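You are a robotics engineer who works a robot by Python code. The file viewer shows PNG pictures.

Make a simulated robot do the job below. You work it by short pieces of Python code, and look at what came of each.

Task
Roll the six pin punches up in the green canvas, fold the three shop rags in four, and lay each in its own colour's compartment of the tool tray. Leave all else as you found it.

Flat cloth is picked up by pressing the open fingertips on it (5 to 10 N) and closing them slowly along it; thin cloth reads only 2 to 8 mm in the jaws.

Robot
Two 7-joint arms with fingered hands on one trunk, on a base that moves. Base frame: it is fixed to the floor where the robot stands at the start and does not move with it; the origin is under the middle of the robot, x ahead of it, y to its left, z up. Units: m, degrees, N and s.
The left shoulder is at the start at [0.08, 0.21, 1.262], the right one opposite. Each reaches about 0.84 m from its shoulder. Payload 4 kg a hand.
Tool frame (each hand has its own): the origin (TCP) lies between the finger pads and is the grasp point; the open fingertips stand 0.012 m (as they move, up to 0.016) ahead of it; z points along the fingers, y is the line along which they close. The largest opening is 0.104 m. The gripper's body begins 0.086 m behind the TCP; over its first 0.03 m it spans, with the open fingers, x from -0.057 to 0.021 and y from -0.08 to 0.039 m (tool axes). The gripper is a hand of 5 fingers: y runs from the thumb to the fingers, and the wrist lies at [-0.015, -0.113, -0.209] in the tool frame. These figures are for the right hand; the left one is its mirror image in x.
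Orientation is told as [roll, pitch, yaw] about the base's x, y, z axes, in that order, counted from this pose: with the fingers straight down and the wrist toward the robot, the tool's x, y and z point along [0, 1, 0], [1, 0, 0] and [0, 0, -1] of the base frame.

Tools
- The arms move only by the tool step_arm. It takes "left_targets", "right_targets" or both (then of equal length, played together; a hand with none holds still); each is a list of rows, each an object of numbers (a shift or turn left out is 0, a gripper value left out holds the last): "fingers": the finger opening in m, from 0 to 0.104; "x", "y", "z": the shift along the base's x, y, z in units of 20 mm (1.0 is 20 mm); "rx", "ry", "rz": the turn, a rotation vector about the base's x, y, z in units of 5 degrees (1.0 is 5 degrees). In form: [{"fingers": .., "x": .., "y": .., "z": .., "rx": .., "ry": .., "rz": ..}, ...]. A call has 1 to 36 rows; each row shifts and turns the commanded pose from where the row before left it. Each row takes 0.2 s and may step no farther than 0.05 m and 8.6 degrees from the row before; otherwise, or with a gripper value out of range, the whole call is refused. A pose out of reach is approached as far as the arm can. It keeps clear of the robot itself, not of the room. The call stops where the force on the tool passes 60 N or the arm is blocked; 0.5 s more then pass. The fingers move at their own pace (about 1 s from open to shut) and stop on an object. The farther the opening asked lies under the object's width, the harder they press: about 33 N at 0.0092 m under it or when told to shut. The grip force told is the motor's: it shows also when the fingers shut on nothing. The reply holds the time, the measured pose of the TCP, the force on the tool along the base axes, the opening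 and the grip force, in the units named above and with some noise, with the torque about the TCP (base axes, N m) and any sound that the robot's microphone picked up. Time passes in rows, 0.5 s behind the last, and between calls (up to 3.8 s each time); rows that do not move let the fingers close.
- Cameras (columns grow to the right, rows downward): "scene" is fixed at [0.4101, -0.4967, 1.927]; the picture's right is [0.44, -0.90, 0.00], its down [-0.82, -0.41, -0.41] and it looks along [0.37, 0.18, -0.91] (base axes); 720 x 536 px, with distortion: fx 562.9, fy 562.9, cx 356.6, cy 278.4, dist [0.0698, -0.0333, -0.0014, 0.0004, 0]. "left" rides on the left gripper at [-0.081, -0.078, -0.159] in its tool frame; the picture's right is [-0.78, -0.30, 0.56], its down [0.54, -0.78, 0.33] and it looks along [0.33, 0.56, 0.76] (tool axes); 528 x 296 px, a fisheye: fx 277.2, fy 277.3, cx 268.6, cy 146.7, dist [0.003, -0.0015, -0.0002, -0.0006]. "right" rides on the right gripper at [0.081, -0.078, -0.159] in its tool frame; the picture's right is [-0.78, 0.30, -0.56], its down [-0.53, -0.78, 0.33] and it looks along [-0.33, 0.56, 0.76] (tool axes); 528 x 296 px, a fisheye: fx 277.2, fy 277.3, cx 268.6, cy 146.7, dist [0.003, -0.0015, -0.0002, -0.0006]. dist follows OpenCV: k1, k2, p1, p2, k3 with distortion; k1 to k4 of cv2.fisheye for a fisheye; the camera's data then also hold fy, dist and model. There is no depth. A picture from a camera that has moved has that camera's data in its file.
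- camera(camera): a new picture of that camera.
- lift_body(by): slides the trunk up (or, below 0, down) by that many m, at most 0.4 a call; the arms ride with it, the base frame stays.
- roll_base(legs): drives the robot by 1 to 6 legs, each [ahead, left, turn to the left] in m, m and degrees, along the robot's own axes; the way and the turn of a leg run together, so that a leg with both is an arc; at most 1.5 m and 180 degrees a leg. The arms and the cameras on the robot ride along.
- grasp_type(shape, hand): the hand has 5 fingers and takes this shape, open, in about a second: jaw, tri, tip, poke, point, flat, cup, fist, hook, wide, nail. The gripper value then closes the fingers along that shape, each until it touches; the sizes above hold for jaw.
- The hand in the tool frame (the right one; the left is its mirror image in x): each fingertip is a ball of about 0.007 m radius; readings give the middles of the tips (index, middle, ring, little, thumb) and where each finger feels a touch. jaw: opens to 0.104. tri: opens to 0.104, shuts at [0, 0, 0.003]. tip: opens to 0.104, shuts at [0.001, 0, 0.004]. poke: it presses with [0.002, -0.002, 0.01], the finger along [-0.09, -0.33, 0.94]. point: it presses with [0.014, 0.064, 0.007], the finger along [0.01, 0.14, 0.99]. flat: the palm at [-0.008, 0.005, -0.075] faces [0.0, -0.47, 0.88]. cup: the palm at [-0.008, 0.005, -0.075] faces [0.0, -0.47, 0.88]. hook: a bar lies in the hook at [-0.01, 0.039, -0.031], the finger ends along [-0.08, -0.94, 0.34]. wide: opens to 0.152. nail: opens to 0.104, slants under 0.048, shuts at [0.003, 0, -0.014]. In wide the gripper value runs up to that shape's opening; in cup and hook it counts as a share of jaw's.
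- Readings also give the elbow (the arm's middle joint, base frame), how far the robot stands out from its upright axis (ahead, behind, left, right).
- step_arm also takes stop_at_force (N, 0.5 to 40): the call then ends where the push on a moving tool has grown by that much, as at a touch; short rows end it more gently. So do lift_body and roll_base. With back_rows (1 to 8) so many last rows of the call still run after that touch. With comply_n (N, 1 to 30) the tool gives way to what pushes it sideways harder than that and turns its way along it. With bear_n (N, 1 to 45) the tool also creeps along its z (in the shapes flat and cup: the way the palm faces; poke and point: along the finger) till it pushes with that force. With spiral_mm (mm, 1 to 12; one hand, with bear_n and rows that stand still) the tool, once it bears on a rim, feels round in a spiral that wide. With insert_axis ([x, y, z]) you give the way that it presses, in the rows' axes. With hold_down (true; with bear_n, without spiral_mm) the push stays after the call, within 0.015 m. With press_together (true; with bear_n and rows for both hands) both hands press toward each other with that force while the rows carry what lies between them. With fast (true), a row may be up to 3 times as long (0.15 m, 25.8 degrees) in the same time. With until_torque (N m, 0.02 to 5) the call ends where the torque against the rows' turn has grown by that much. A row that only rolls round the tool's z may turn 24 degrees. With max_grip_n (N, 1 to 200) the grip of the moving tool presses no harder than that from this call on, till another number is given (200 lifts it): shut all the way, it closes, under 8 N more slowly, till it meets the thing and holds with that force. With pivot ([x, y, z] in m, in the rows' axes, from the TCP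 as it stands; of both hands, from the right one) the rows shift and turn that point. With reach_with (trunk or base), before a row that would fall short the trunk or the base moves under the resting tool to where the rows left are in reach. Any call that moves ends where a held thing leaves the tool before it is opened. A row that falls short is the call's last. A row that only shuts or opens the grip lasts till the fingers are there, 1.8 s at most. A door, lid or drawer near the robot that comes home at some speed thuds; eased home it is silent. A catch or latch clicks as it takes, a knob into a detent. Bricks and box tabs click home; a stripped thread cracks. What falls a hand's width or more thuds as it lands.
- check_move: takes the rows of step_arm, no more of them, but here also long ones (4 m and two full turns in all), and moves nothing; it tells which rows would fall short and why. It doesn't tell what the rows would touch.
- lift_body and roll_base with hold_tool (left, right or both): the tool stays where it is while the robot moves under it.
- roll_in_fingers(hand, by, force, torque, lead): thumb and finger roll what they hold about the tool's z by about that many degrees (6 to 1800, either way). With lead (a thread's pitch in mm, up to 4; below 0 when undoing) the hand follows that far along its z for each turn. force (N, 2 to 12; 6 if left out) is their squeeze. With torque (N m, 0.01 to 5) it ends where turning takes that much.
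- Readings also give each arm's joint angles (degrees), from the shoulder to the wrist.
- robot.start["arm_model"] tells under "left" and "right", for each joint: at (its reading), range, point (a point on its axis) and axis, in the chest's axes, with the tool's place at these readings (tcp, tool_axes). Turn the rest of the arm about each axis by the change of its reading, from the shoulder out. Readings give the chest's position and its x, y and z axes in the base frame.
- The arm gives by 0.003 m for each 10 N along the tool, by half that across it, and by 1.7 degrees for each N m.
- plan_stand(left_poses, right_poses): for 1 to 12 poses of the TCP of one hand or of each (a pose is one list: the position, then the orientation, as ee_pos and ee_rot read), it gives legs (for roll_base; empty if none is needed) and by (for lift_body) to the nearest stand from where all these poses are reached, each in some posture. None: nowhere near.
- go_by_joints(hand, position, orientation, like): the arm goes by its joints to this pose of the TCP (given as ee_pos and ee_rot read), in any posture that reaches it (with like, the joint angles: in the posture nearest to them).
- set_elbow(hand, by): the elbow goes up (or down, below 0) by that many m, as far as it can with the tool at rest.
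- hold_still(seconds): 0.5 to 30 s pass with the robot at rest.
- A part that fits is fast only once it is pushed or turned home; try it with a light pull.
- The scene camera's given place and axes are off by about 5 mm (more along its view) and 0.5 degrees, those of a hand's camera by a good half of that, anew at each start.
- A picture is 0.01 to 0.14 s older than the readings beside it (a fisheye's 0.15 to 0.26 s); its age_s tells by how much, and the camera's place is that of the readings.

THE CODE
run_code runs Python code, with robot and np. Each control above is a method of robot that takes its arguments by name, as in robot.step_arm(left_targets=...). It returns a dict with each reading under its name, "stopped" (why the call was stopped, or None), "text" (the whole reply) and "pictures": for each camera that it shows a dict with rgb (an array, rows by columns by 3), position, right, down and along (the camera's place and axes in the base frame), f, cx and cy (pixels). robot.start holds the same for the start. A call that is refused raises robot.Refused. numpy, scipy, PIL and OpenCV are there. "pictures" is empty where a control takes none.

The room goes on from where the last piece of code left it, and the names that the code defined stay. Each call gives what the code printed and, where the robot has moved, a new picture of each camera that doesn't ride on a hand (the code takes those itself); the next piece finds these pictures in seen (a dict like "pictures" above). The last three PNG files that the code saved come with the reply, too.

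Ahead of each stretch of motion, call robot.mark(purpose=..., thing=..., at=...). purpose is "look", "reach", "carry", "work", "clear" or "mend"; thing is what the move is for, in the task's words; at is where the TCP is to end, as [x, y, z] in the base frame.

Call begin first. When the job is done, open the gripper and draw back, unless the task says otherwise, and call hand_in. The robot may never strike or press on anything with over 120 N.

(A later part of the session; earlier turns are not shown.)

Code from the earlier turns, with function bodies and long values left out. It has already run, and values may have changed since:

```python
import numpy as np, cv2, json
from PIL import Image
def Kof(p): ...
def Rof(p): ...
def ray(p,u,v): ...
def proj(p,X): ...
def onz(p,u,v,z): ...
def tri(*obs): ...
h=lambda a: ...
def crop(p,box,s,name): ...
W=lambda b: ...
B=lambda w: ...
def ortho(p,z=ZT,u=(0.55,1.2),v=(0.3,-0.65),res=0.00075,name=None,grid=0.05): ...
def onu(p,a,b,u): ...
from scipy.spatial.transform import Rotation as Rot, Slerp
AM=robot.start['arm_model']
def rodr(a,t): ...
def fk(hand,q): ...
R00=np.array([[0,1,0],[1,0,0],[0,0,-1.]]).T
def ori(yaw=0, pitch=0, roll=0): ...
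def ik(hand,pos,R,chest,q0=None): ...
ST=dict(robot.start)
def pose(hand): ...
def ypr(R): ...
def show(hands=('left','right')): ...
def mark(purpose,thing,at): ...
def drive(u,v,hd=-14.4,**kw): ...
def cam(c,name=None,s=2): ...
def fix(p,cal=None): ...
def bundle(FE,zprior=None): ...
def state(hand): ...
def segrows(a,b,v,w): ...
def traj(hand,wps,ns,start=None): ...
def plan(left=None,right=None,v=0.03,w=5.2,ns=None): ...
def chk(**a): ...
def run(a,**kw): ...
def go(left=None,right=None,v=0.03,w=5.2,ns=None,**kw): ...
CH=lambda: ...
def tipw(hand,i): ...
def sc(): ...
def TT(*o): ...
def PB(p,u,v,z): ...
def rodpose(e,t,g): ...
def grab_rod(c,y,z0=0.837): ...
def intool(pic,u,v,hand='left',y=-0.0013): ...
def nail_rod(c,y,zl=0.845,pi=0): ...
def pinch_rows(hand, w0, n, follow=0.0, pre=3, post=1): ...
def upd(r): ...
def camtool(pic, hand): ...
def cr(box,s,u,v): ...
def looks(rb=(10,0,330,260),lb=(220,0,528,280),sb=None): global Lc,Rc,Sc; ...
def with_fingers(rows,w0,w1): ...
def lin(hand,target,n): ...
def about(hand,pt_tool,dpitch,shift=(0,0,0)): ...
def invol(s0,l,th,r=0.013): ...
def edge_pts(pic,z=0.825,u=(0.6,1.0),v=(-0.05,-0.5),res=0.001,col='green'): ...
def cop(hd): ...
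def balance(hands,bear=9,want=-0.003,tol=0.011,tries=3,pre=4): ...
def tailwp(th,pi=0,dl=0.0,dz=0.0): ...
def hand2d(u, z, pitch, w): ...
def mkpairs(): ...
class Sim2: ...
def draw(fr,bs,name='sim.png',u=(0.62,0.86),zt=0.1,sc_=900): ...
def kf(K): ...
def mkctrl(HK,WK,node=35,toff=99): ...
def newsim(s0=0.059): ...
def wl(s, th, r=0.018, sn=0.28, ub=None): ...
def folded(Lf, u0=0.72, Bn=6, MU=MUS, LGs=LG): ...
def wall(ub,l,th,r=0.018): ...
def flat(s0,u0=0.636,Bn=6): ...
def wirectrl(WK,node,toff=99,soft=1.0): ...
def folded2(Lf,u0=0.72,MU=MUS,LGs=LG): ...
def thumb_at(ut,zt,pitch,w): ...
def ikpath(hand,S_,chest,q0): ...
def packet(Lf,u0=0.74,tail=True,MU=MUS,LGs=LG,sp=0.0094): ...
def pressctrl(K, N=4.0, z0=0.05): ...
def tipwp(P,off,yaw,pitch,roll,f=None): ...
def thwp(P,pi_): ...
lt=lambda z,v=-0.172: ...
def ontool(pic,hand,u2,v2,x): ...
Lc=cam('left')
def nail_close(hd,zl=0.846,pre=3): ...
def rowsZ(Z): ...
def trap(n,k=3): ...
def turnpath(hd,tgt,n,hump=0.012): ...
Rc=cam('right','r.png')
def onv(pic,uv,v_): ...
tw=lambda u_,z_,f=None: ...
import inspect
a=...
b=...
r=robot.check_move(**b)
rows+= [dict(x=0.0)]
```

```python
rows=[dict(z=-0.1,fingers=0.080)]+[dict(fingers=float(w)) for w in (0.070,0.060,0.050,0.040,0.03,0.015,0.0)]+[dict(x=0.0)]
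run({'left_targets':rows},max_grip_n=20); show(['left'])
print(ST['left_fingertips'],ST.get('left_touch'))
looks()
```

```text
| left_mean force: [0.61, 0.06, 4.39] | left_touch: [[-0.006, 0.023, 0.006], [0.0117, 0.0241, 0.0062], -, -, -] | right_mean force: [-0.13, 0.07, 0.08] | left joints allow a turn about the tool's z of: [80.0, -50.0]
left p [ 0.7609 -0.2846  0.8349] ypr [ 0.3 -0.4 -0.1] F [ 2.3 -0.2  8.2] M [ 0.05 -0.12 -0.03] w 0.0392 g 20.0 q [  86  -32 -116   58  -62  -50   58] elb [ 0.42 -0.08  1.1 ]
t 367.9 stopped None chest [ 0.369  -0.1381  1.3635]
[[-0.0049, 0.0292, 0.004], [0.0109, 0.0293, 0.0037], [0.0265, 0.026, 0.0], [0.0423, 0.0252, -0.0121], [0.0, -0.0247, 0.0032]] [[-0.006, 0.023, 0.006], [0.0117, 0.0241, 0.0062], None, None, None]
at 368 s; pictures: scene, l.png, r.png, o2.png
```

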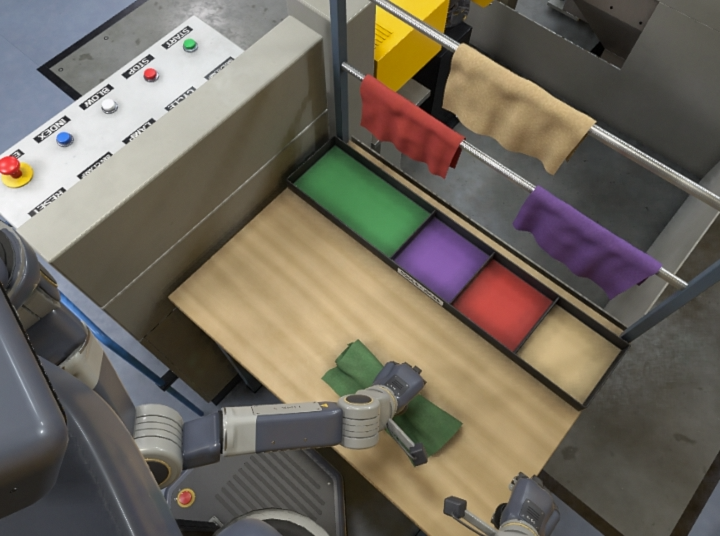

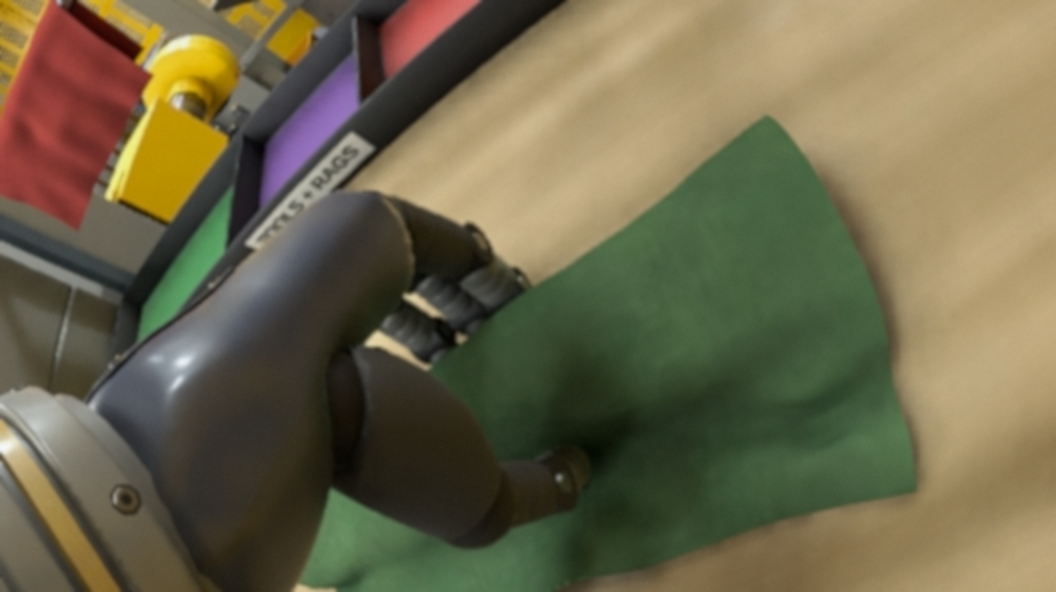

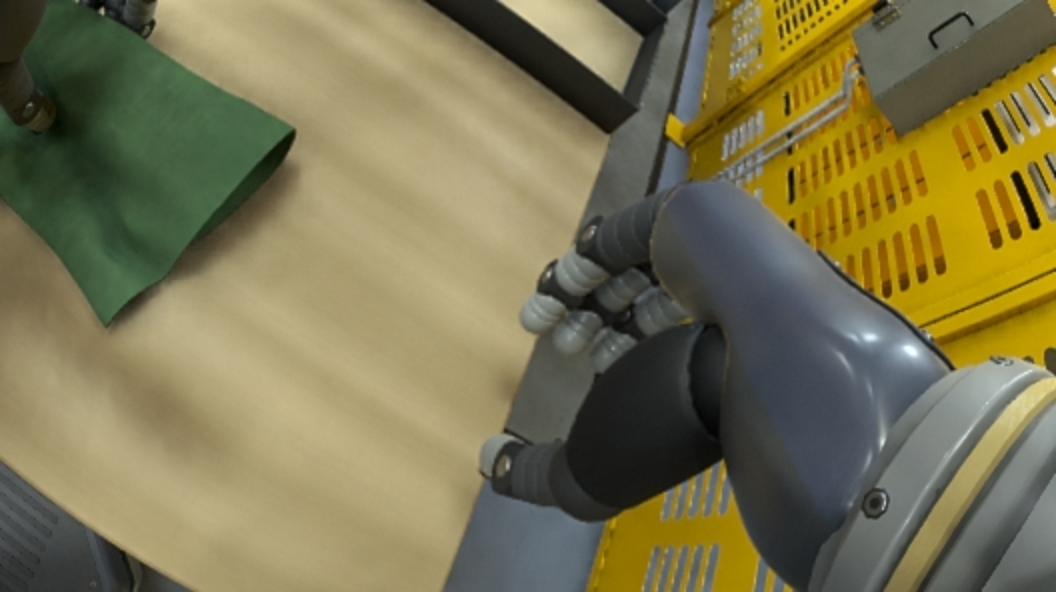

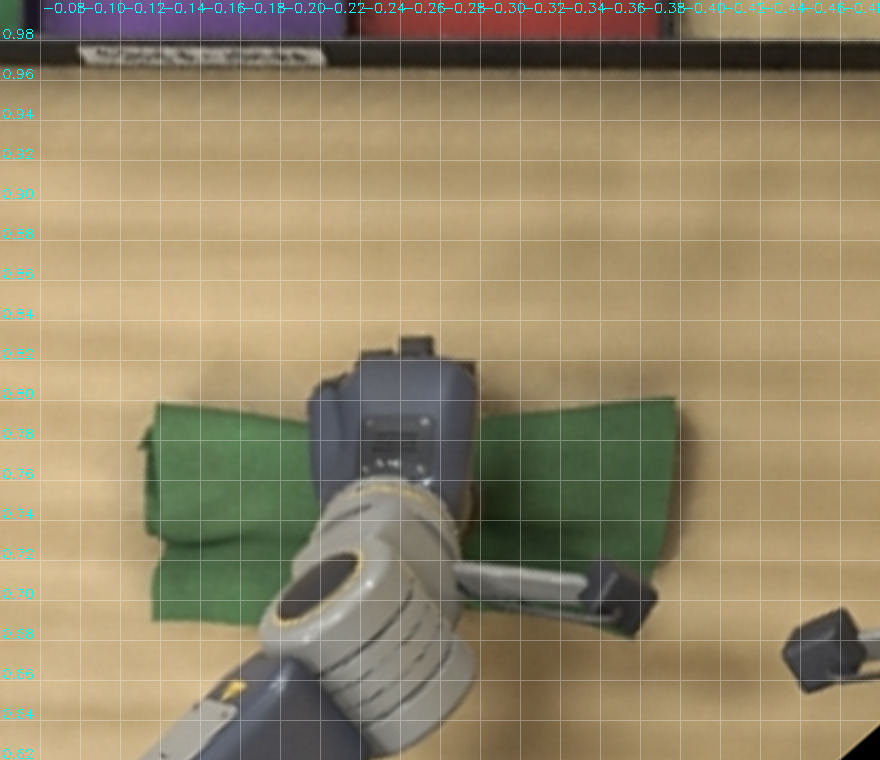

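```python
mark('carry','canvas roll with the pin punches',(1.04,0.07,0.84))
rows=[dict(z=z) for z in (0.15,0.15,0.2,0.2,0.2,0.2)]+[dict(x=0.0)]*2
r=run({'left_targets':rows}); show(['left'])
print(ST['left_fingertips'],ST.get('left_touch'))
looks()
```

```text
| left_mean force: [0.48, 0.72, -0.71] | right_mean force: [-0.06, -0.21, 0.13] | left joints allow a turn about the tool's z of: [90.0, -50.0]
left p [ 0.76   -0.2835  0.8524] ypr [ 0.2 -0.1  0.2] F [ 0.2  0.8 -0.3] M [-0.01 -0.05  0.03] w 0.0142 g 19.6 q [  84  -33 -115   62  -60  -53   55] elb [ 0.41 -0.08  1.11]
t 370.3 stopped None chest [ 0.3696 -0.1381  1.3634]
[[-0.0059, 0.0132, 0.0031], [0.0116, 0.0119, 0.0026], [0.0274, 0.0164, -0.0009], [0.0415, 0.0139, -0.0112], [-0.0012, -0.0059, -0.0006]] None
at 370 s; pictures: scene, l.png, r.png, o2.png
```

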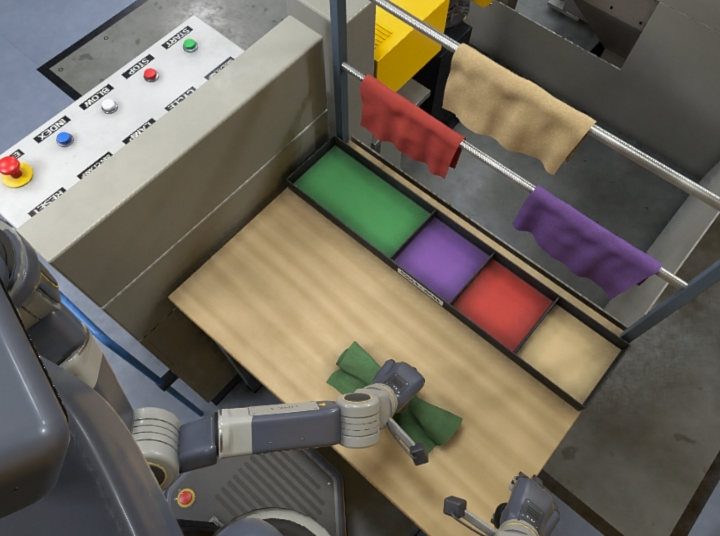

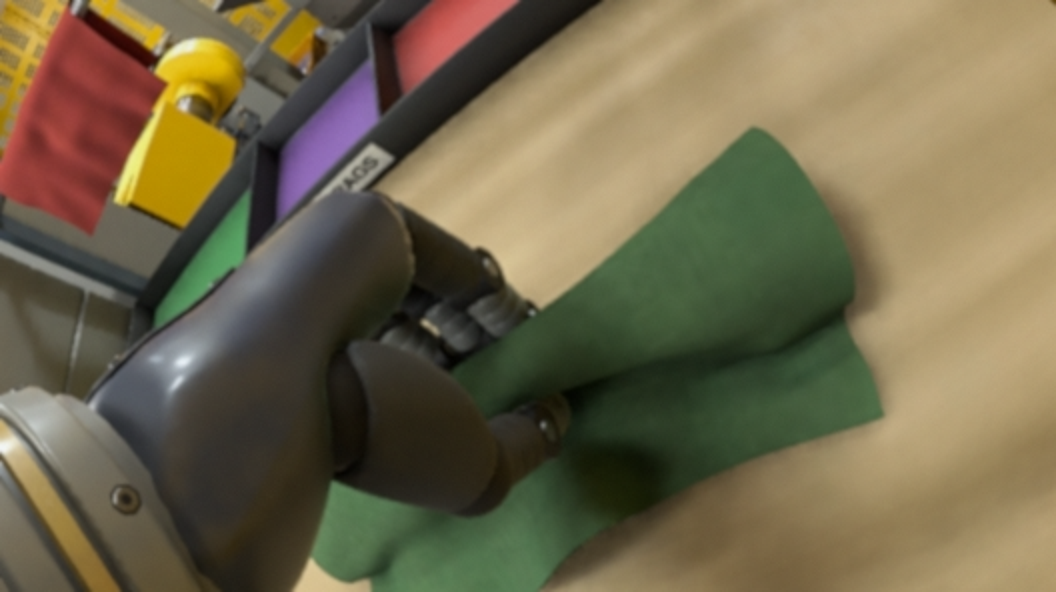

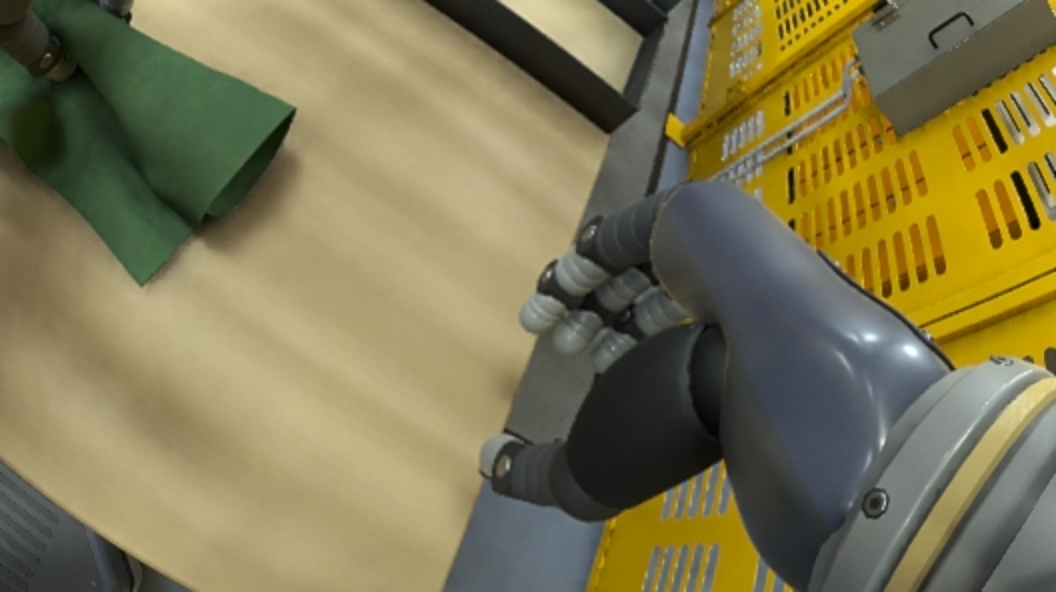

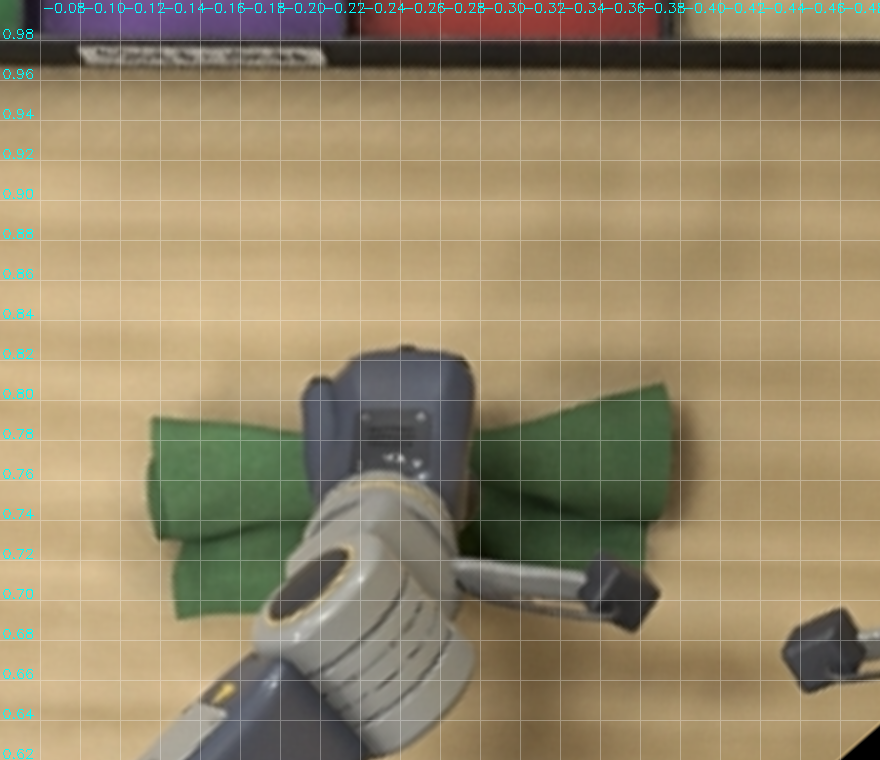

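```python
rows=[dict(z=z) for z in (0.15,0.2,0.2,0.2)]+[dict(x=0.0)]*4
r=run({'left_targets':rows}); show(['left'])
print(ST['left_fingertips'],ST.get('left_touch'))
looks()
```

```text
| left_mean force: [-0.38, -0.35, -7.07] | right_mean force: [-0.32, 0.02, 0.18] | left joints allow a turn about the tool's z of: [90.0, -60.0]
left p [ 0.7595 -0.2851  0.8662] ypr [0.2 0.  0.2] F [-0.9 -0.5 -7.7] M [-0.05 -0.02 -0.01] w 0.0103 g 20.2 q [  83  -33 -114   64  -60  -55   52] elb [ 0.41 -0.08  1.11]
t 372.3 stopped None chest [ 0.3705 -0.1394  1.3633]
[[-0.005, 0.0121, 0.0041], [0.0095, 0.0093, 0.0016], [0.0273, 0.0109, -0.0012], [0.0425, 0.0108, -0.0123], [-0.002, -0.0049, -0.0006]] None
at 372 s; pictures: scene, l.png, r.png, o2.png
```

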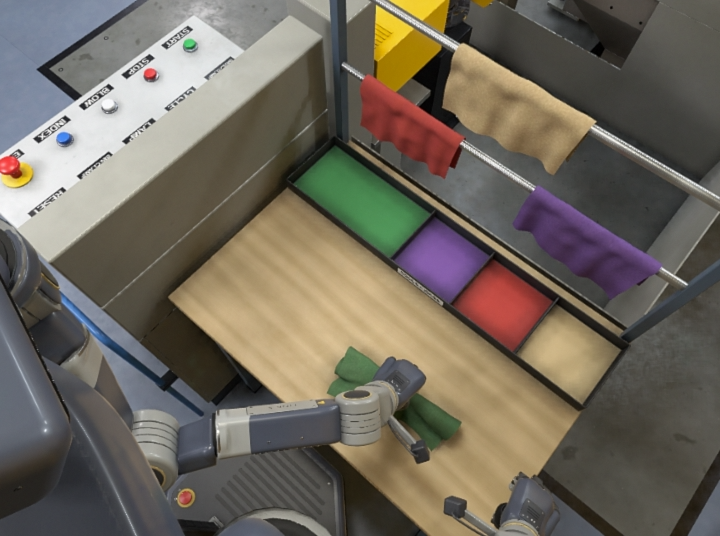

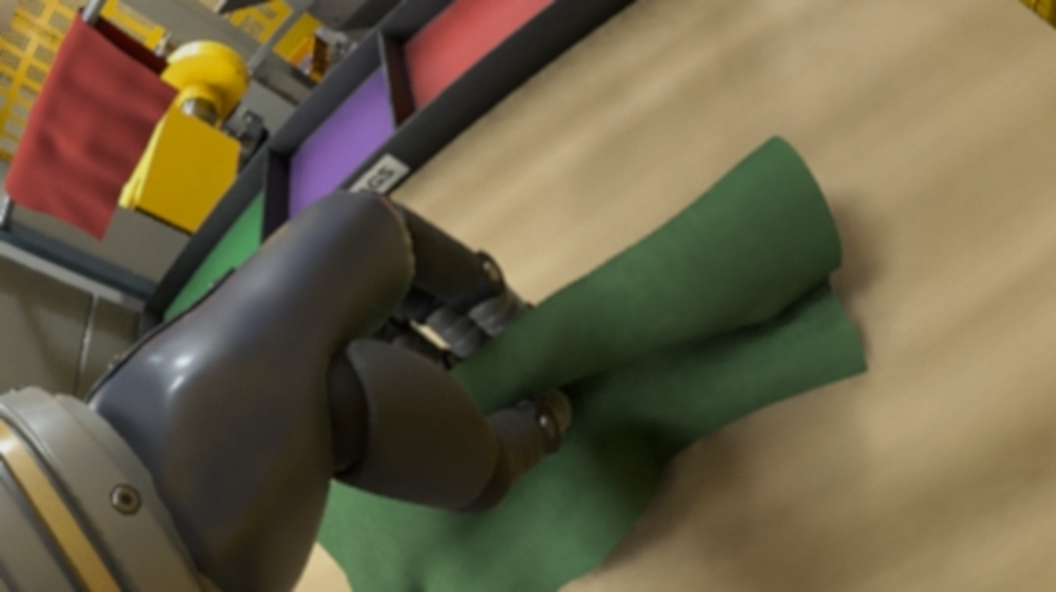

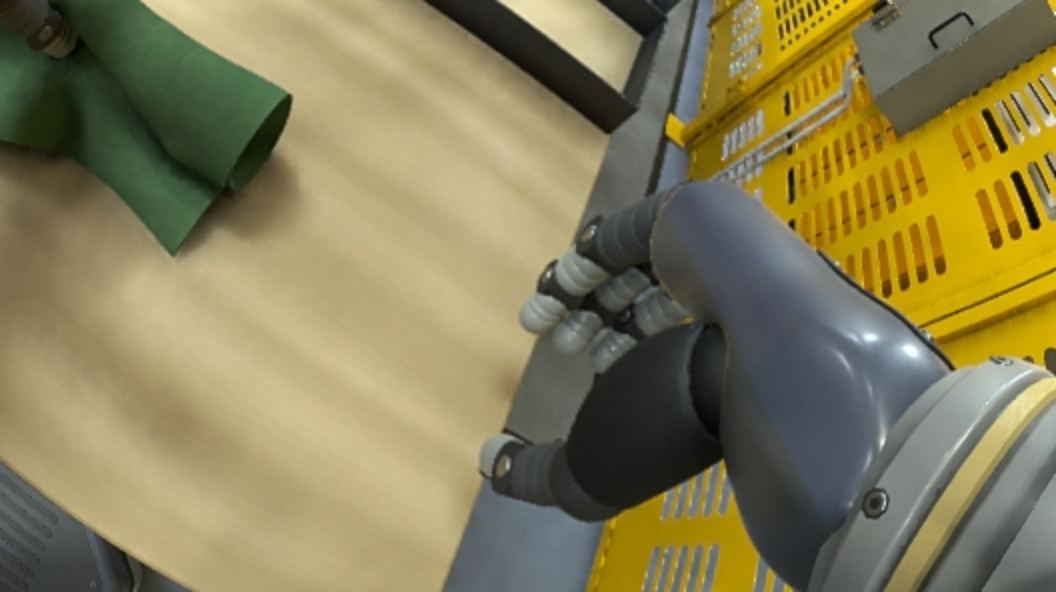

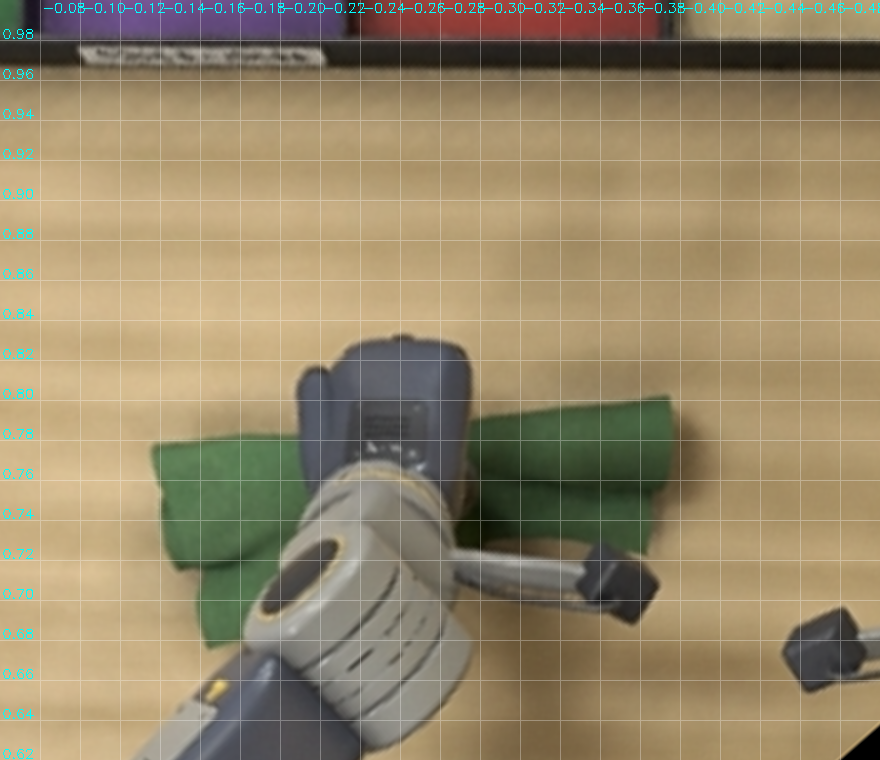

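```python
a=plan(left=[(0.762,-0.284,0.885,0,-6,0),(0.775,-0.275,0.91,0,-25,0)],ns=[4,5])
a['left_targets'][0]['fingers']=0.0
a['left_targets']+=[dict(x=0.0)]*3
r=run(a,max_grip_n=32); show(['left'])
print(ST['left_fingertips'],ST.get('left_touch'))
looks()
```

```text
| left_mean force: [-0.02, 0.12, -6.83] | right_mean force: [0.06, 0.03, 0.08] | left joints allow a turn about the tool's z of: [160.0, -100.0]
left p [ 0.7756 -0.2738  0.9119] ypr [ -0.2 -25.1   0.2] F [ 0.5  0.4 -6.9] M [-0.04  0.02  0.02] w 0.0049 g 32.2 q [  72  -22 -121   69  -81  -54   80] elb [ 0.4  -0.02  1.08]
t 374.8 stopped None chest [ 0.3705 -0.1393  1.3634]
[[-0.0083, 0.0112, 0.004], [0.0091, 0.0063, 0.0017], [0.0269, 0.0057, -0.0024], [0.0422, 0.0083, -0.0124], [-0.0033, -0.0037, 0.0004]] None
at 375 s; pictures: scene, l.png, r.png, o2.png
```

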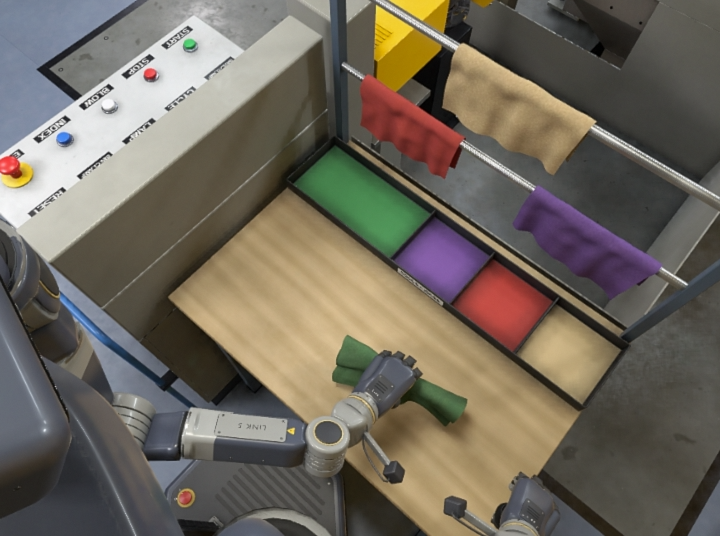

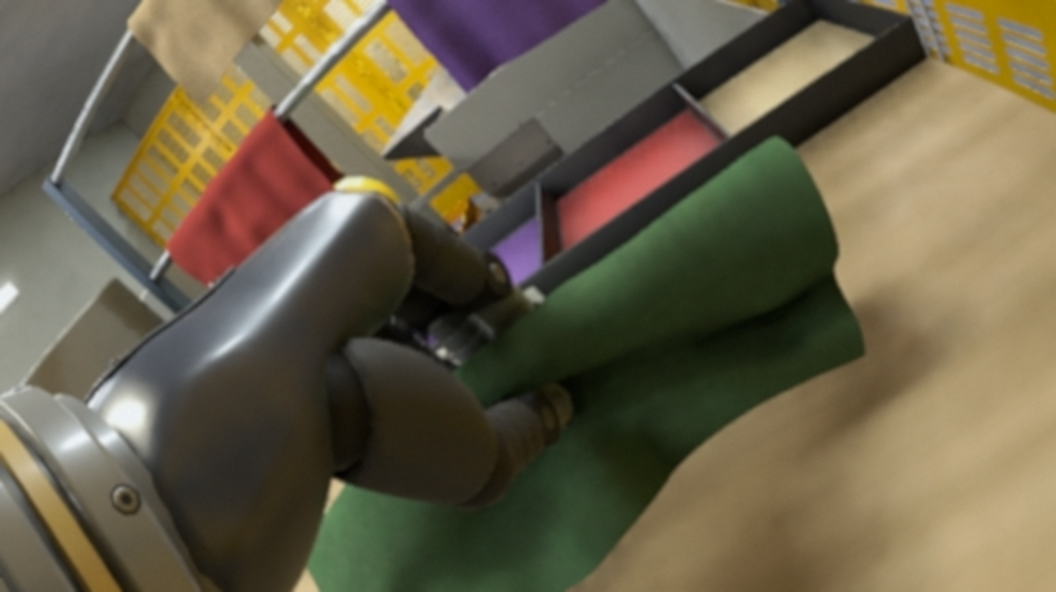

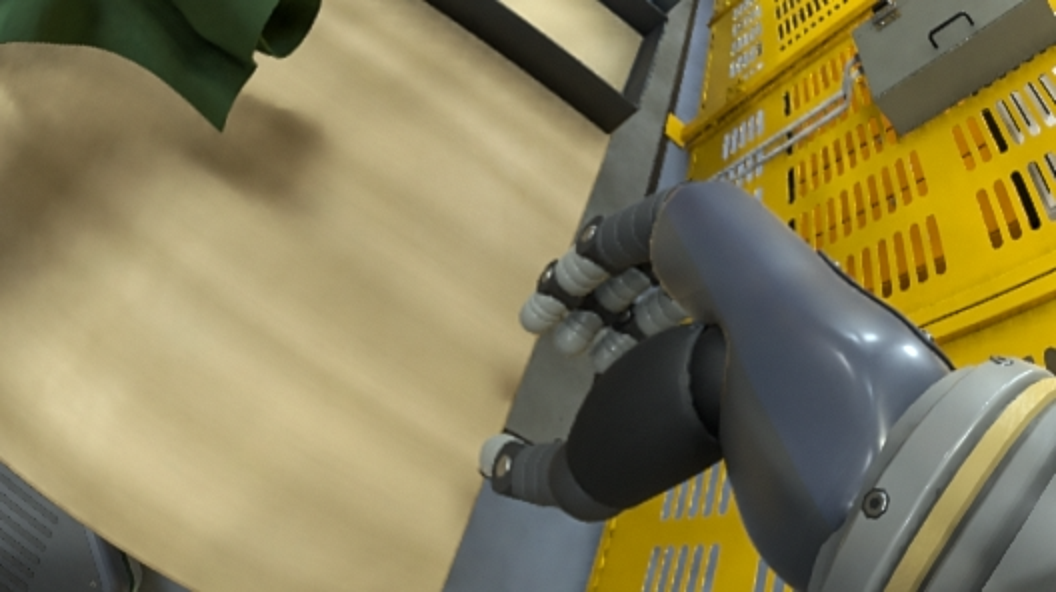

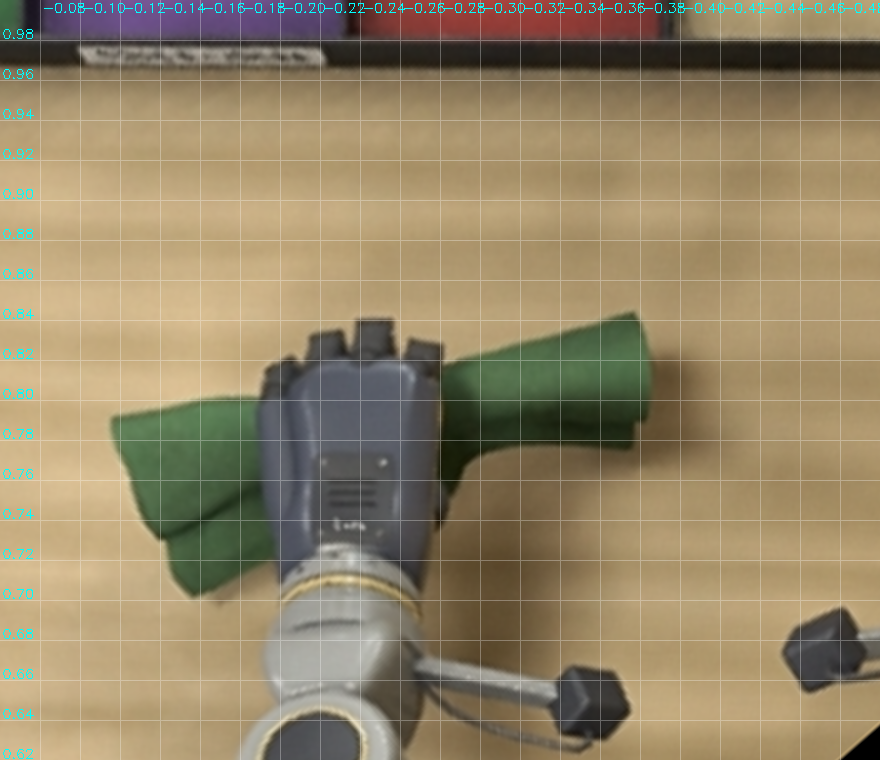

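```python
box=(310,310,490,450)
crop(Sc,box,6,'s.png')
crop(Rc,(0,0,200,100),5,'r.png')
print(PB(Sc,2*466,2*400,0.9))
```

```text
[ 0.8228 -0.3759  0.9   ]
at 375 s; pictures: s.png, r.png
```

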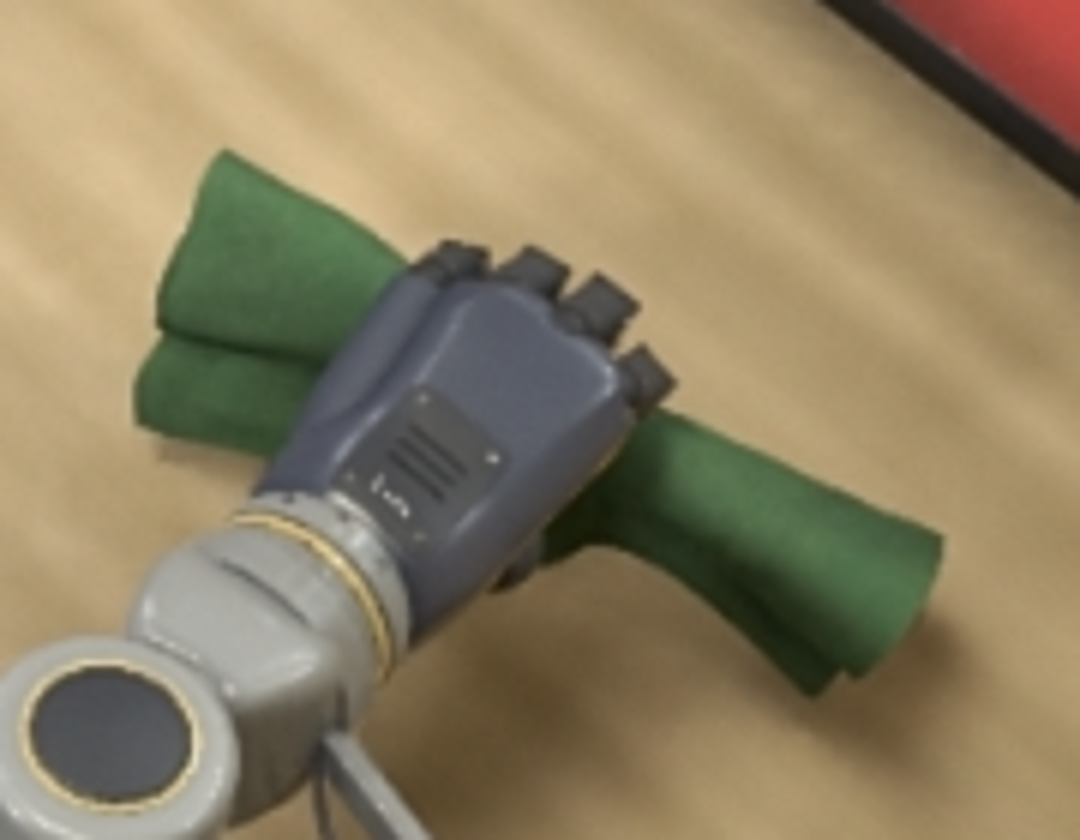

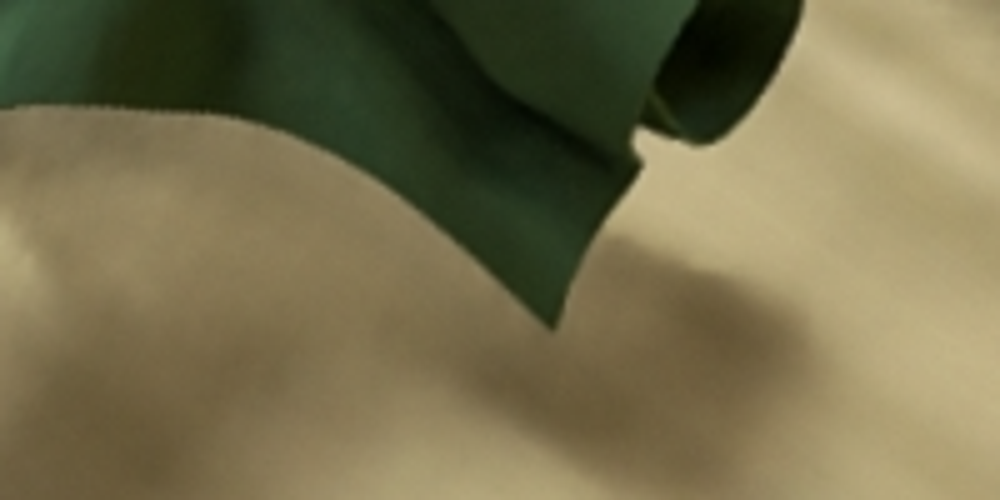

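```python
rb=(0,0,200,100)
print('tail corner R',TT((Sc,*cr(box,6,815,697)),(Rc,*cr(rb,5,555,330)),(Lc,862,355)))
print(TT((Rc,*cr(rb,5,555,330)),(Lc,862,355)))
print('crease R',TT((Rc,*cr(rb,5,640,165)),(Lc,835,275)))
print('bottom R',TT((Rc,*cr(rb,5,700,143)),(Sc,*cr(box,6,858,677))))
print('top R',TT((Sc,*cr(box,6,940,540)),(Lc,785,140)))
for nm,(x,y) in dict(tl=(228,150),cr=(160,330),tail=(140,425)).items():
    print(nm,[np.round(PB(Sc,*cr(box,6,x,y),z),3) for z in (0.83,0.86,0.89,0.92)])
# tail edge in the middle, seen by both hand cameras
for p in [(0,105),(200,113),(300,145),(420,210)]:
    pts=[onv(Rc,cr(rb,5,*p),v) for v in (-0.28,-0.30,-0.32,-0.34,-0.36)] if False else None
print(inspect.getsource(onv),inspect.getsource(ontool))
```

```text
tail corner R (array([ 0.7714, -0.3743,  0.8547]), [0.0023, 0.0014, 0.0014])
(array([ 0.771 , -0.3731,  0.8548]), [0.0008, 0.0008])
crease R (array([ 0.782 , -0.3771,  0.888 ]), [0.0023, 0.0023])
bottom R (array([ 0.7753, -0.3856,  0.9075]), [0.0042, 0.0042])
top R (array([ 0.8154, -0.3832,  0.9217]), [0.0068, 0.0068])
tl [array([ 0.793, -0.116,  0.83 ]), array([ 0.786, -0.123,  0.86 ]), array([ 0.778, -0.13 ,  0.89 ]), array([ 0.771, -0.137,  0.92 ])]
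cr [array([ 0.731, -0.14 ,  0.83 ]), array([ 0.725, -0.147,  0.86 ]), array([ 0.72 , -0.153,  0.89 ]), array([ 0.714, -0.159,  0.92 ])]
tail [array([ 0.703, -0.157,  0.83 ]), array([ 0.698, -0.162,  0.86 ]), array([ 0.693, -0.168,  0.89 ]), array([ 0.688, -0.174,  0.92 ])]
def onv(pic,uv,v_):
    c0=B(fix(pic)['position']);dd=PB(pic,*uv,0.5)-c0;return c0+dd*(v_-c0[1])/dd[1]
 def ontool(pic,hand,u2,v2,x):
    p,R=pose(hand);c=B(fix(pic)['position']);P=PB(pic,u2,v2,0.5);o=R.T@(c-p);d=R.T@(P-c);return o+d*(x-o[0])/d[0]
at 375 s; pictures: none, as the robot has not moved
```

```python
def curve3(picA,ptsA,picB,ptsB):
    PBs=np.array(ptsB,float);t=np.linspace(0,len(PBs)-1,200)
    Q=np.c_[np.interp(t,range(len(PBs)),PBs[:,0]),np.interp(t,range(len(PBs)),PBs[:,1])]
    out=[]
    for p in ptsA:
        best=min(((TT((picA,*p),(picB,*q))) for q in Q),key=lambda x:x[1][0]+x[1][1])
        out.append(best[0]);print(np.round(p),np.round(best[0],3),best[1])
    return np.array(out)
eR=[cr(rb,5,*p) for p in [(0,105),(100,107),(200,113),(300,145),(420,210),(555,330)]]
eL=[(540,620),(585,590),(625,540),(680,465),(740,415),(800,382),(862,355)]
E=curve3(Rc,eR,Lc,eL)
print(state('left'))
```

```text
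[ 0. 42.] [ 0.719 -0.298  0.906] [0.0, 0.0]
[40. 43.] [ 0.732 -0.305  0.898] [0.0, 0.0]
[80. 45.] [ 0.755 -0.299  0.873] [0.0009, 0.0009]
[120.  58.] [ 0.793 -0.283  0.823] [0.0004, 0.0004]
[168.  84.] [ 1.067 -0.071  0.405] [0.0, 0.0]
[222. 132.] [ 0.776 -0.37   0.848] [0.0, 0.0]
[  0.7756  -0.2738   0.9119  -0.2    -25.1      0.2   ]
at 375 s; pictures: none, as the robot has not moved
```

```python
eS=[cr(box,6,*p) for p in [(545,560),(590,545),(630,552),(700,595),(760,650),(815,697)]]
E=curve3(Sc,eS,Rc,[cr(rb,5,*p) for p in [(-200,120),(0,105),(100,107),(200,113),(300,145),(420,210),(555,330)]])
E=curve3(Sc,eS,Lc,eL)
```

```text
[802. 807.] [ 0.745 -0.289  0.877] [0.0, 0.0]
[817. 802.] [ 0.76  -0.296  0.867] [0.0001, 0.0001]
[830. 804.] [ 0.768 -0.306  0.861] [0.0, 0.0]
[853. 818.] [ 0.772 -0.331  0.86 ] [0.0001, 0.0001]
[873. 837.] [ 0.771 -0.355  0.86 ] [0.0001, 0.0001]
[892. 852.] [ 0.77  -0.375  0.859] [0.0014, 0.0014]
[802. 807.] [ 0.747 -0.288  0.872] [0.0002, 0.0002]
[817. 802.] [ 0.761 -0.295  0.862] [0.0001, 0.0001]
[830. 804.] [ 0.769 -0.306  0.857] [0.0002, 0.0002]
[853. 818.] [ 0.773 -0.331  0.858] [0.0001, 0.0001]
[873. 837.] [ 0.772 -0.355  0.857] [0.0001, 0.0001]
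[892. 852.] [ 0.774 -0.375  0.85 ] [0.0013, 0.0013]
at 375 s; pictures: none, as the robot has not moved
```

```python
def ypr(yaw,roll_w,pitch):
    M=Rot.from_euler('z',yaw,degrees=True)*Rot.from_euler('x',roll_w,degrees=True)*Rot.from_euler('y',pitch,degrees=True)
    r_,p_,y_=M.as_euler('xyz',degrees=True); return (y_,p_,r_)
print(ypr(-10,4,-40))
a=plan(left=[(0.82,-0.21,0.948,*ypr(-3,1.5,-28)),(0.96,-0.01,0.958,*ypr(-8,4,-35)),(1.065,0.052,0.925,*ypr(-10,4,-40))],ns=[6,10,8])
chk(**a)
b={'left_targets':a['left_targets']+[dict(x=W(np.array([0.035,0,0]))[0]/0.02,y=W(np.array([0.035,0,0]))[1]/0.02,z=-1.5),dict(z=-1.0)]}
chk(**b)
print(max(np.linalg.norm([r_.get('x',0),r_.get('y',0),r_.get('z',0)]) for r_ in a['left_targets']))
```

```text
(np.float64(-13.349850624990102), np.float64(-39.882987345572054), np.float64(5.215674298623784))
Traceback (most recent call last):
  File "code137", line 5, in <module>
    a=plan(left=[(0.82,-0.21,0.948,*ypr(-3,1.5,-28)),(0.96,-0.01,0.958,*ypr(-8,4,-35)),(1.065,0.052,0.925,*ypr(-10,4,-40))],ns=[6,10,8])
  File "code9", line 28, in plan
    Y=[state(k)]+[np.array(x[:6],float) for x in wps]
       ~~~~~^^^
  File "code9", line 5, in state
    p,R=pose(hand); return np.r_[p,ypr(R)]
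                                   ~~~^^^
TypeError: ypr() missing 2 required positional arguments: 'roll_w' and 'pitch'
at 375 s; pictures: none, as the robot has not moved
```

```python
def ypr(R):
    r_,p_,y_=Rot.from_matrix(R@R00.T).as_euler('xyz',degrees=True); return np.array([y_,p_,r_])
def yrp_(yaw,roll_w,pitch):
    M=Rot.from_euler('z',yaw,degrees=True)*Rot.from_euler('x',roll_w,degrees=True)*Rot.from_euler('y',pitch,degrees=True)
    r_,p_,y_=M.as_euler('xyz',degrees=True); return (y_,p_,r_)
print(state('left'),state('right'))
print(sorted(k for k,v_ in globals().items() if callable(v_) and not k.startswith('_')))
a=plan(left=[(0.82,-0.21,0.948,*yrp_(-3,1.5,-28)),(0.96,-0.01,0.958,*yrp_(-8,4,-35)),(1.065,0.052,0.925,*yrp_(-10,4,-40))],ns=[6,10,8])
chk(**a)
b={'left_targets':a['left_targets']+[dict(x=W(np.array([0.035,0,0]))[0]/0.02,y=W(np.array([0.035,0,0]))[1]/0.02,z=-1.5),dict(z=-1.0)]}
chk(**b)
print(max(np.linalg.norm([r_.get('x',0),r_.get('y',0),r_.get('z',0)]) for r_ in a['left_targets']))
```

```text
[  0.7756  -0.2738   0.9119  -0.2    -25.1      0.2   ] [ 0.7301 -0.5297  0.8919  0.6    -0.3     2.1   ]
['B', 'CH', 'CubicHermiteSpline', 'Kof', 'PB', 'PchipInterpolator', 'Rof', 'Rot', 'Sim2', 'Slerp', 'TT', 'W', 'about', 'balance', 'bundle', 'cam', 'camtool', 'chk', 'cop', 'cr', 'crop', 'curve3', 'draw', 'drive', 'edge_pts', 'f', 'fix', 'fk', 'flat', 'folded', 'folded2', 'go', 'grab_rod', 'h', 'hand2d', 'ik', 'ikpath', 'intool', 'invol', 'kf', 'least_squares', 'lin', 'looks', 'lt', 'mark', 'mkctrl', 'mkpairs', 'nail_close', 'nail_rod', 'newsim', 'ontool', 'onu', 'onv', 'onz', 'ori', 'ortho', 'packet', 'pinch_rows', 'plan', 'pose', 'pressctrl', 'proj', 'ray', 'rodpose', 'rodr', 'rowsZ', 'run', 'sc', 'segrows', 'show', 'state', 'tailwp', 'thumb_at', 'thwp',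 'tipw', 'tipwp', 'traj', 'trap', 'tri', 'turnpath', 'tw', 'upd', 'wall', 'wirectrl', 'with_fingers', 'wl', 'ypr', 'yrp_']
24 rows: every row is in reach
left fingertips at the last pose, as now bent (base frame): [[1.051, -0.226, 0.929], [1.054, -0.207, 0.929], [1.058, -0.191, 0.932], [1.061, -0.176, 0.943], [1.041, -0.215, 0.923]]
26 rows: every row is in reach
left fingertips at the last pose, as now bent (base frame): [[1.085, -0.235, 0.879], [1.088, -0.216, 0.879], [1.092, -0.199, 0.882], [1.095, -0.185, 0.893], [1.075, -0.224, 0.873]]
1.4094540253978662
at 376 s; pictures: scene
```

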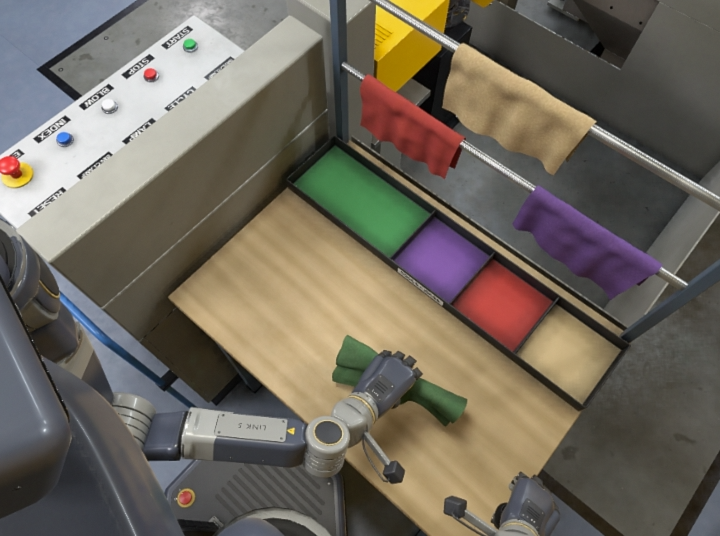

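```python
r=run(a); show(['left'])
def looks2(u=(0.88,1.2),v=(0.28,-0.16),z=0.85,hands=('left',)):
    global Lc,Rc,Sc
    Sc=cam('scene')
    if 'left' in hands:
        Lc=cam('left');Image.fromarray(Lc['rgb']).resize((1056,592),Image.BICUBIC).save('l.png')
    if 'right' in hands:
        Rc=cam('right');Image.fromarray(Rc['rgb']).resize((1056,592),Image.BICUBIC).save('r.png')
    ortho(fix(Sc),z=z,u=u,v=v,res=0.0005,name='o2.png',grid=0.02)
looks2(z=0.90)
```

```text
| left joints allow a turn about the tool's z of: [130.0, -10.0]
left p [1.0652 0.0517 0.9268] ypr [-13.2 -39.7   5.1] F [ 0.7  0.6 -7.5] M [0.02 0.04 0.02] w 0.0047 g 31.8 q [ 19  26 -28  50 -46   7  53] elb [0.55 0.12 1.08]
t 382.3 stopped None chest [ 0.3718 -0.1366  1.3628]
at 383 s; pictures: scene, l.png, o2.png
```

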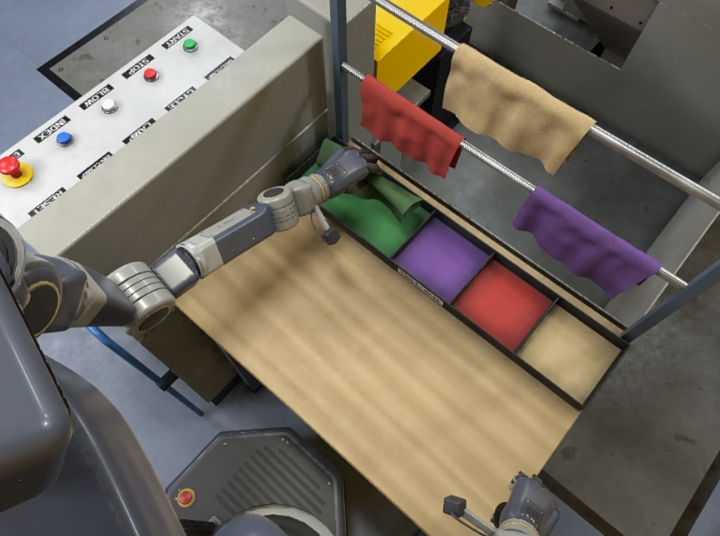

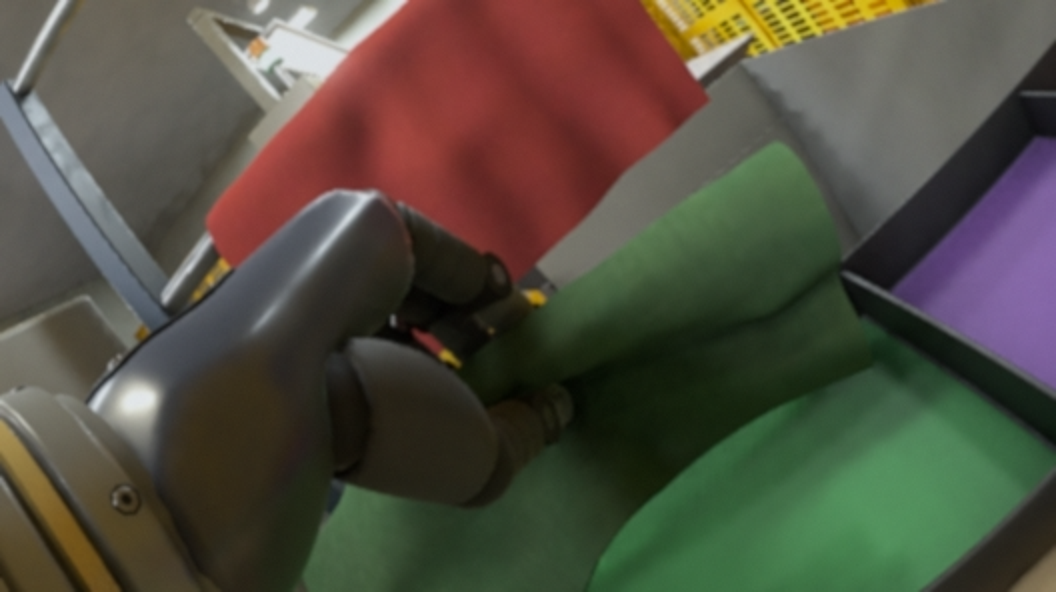

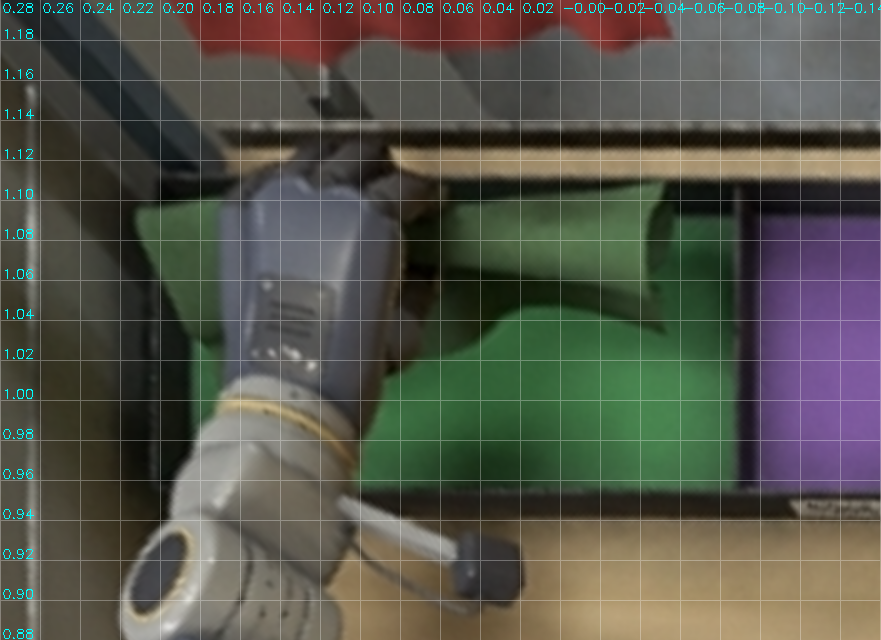

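```python
prof=[ontool(Lc,'left',*p,0.0) for p in [(572,410),(545,445),(500,490),(470,505),(420,505),(350,485),(330,500),(300,585)]]
print(np.round(prof,3))
pts=np.array(prof+[[0,-0.08,-0.086],[0,-0.08,-0.116],[-0.081,-0.078-0.02,-0.159],[0,-0.113-0.04,-0.209]])
for pitch in (-40,-30,-22):
    R=ori(*yrp_(-10,0,pitch)); Q=pts@R.T+[1.035,0.046,0.842]
    print(pitch,[(round(q[0],3),round(q[2],3)) for q in Q])
print(TT((Sc,2*402,2*222),(Lc,872,365)))
crop(Sc,(280,120,460,270),6,'s.png')
```

```text
[[ 0.    -0.004  0.015]
 [ 0.    -0.022 -0.012]
 [ 0.    -0.039 -0.042]
 [ 0.    -0.044 -0.056]
 [ 0.    -0.045 -0.072]
 [ 0.    -0.042 -0.09 ]
 [ 0.    -0.045 -0.095]
 [ 0.    -0.061 -0.104]]
-40 [(np.float64(1.042), np.float64(0.828)), (np.float64(1.011), np.float64(0.837)), (np.float64(0.979), np.float64(0.849)), (np.float64(0.967), np.float64(0.857)), (np.float64(0.956), np.float64(0.869)), (np.float64(0.946), np.float64(0.884)), (np.float64(0.94), np.float64(0.886)), (np.float64(0.923), np.float64(0.883)), (np.float64(0.92), np.float64(0.856)), (np.float64(0.901), np.float64(0.879)), (np.float64(0.846), np.float64(0.901)), (np.float64(0.787), np.float64(0.904))]
-30 [(np.float64(1.039), np.float64(0.827)), (np.float64(1.01), np.float64(0.842)), (np.float64(0.981), np.float64(0.859)), (np.float64(0.97), np.float64(0.868)), (np.float64(0.962), np.float64(0.882)), (np.float64(0.955), np.float64(0.899)), (np.float64(0.949), np.float64(0.902)), (np.float64(0.931), np.float64(0.902)), (np.float64(0.924), np.float64(0.876)), (np.float64(0.91), np.float64(0.902)), (np.float64(0.859), np.float64(0.931)), (np.float64(0.802), np.float64(0.946))]
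-22 [(np.float64(1.037), np.float64(0.826)), (np.float64(1.011), np.float64(0.845)), (np.float64(0.984), np.float64(0.867)), (np.float64(0.975), np.float64(0.877)), (np.float64(0.968), np.float64(0.892)), (np.float64(0.964), np.float64(0.91)), (np.float64(0.958), np.float64(0.913)), (np.float64(0.941), np.float64(0.916)), (np.float64(0.93), np.float64(0.892)), (np.float64(0.919), np.float64(0.92)), (np.float64(0.873), np.float64(0.953)), (np.float64(0.818), np.float64(0.978))]
(array([ 1.0572, -0.0427,  0.8574]), [0.0022, 0.0022])
at 383 s; pictures: s.png
```

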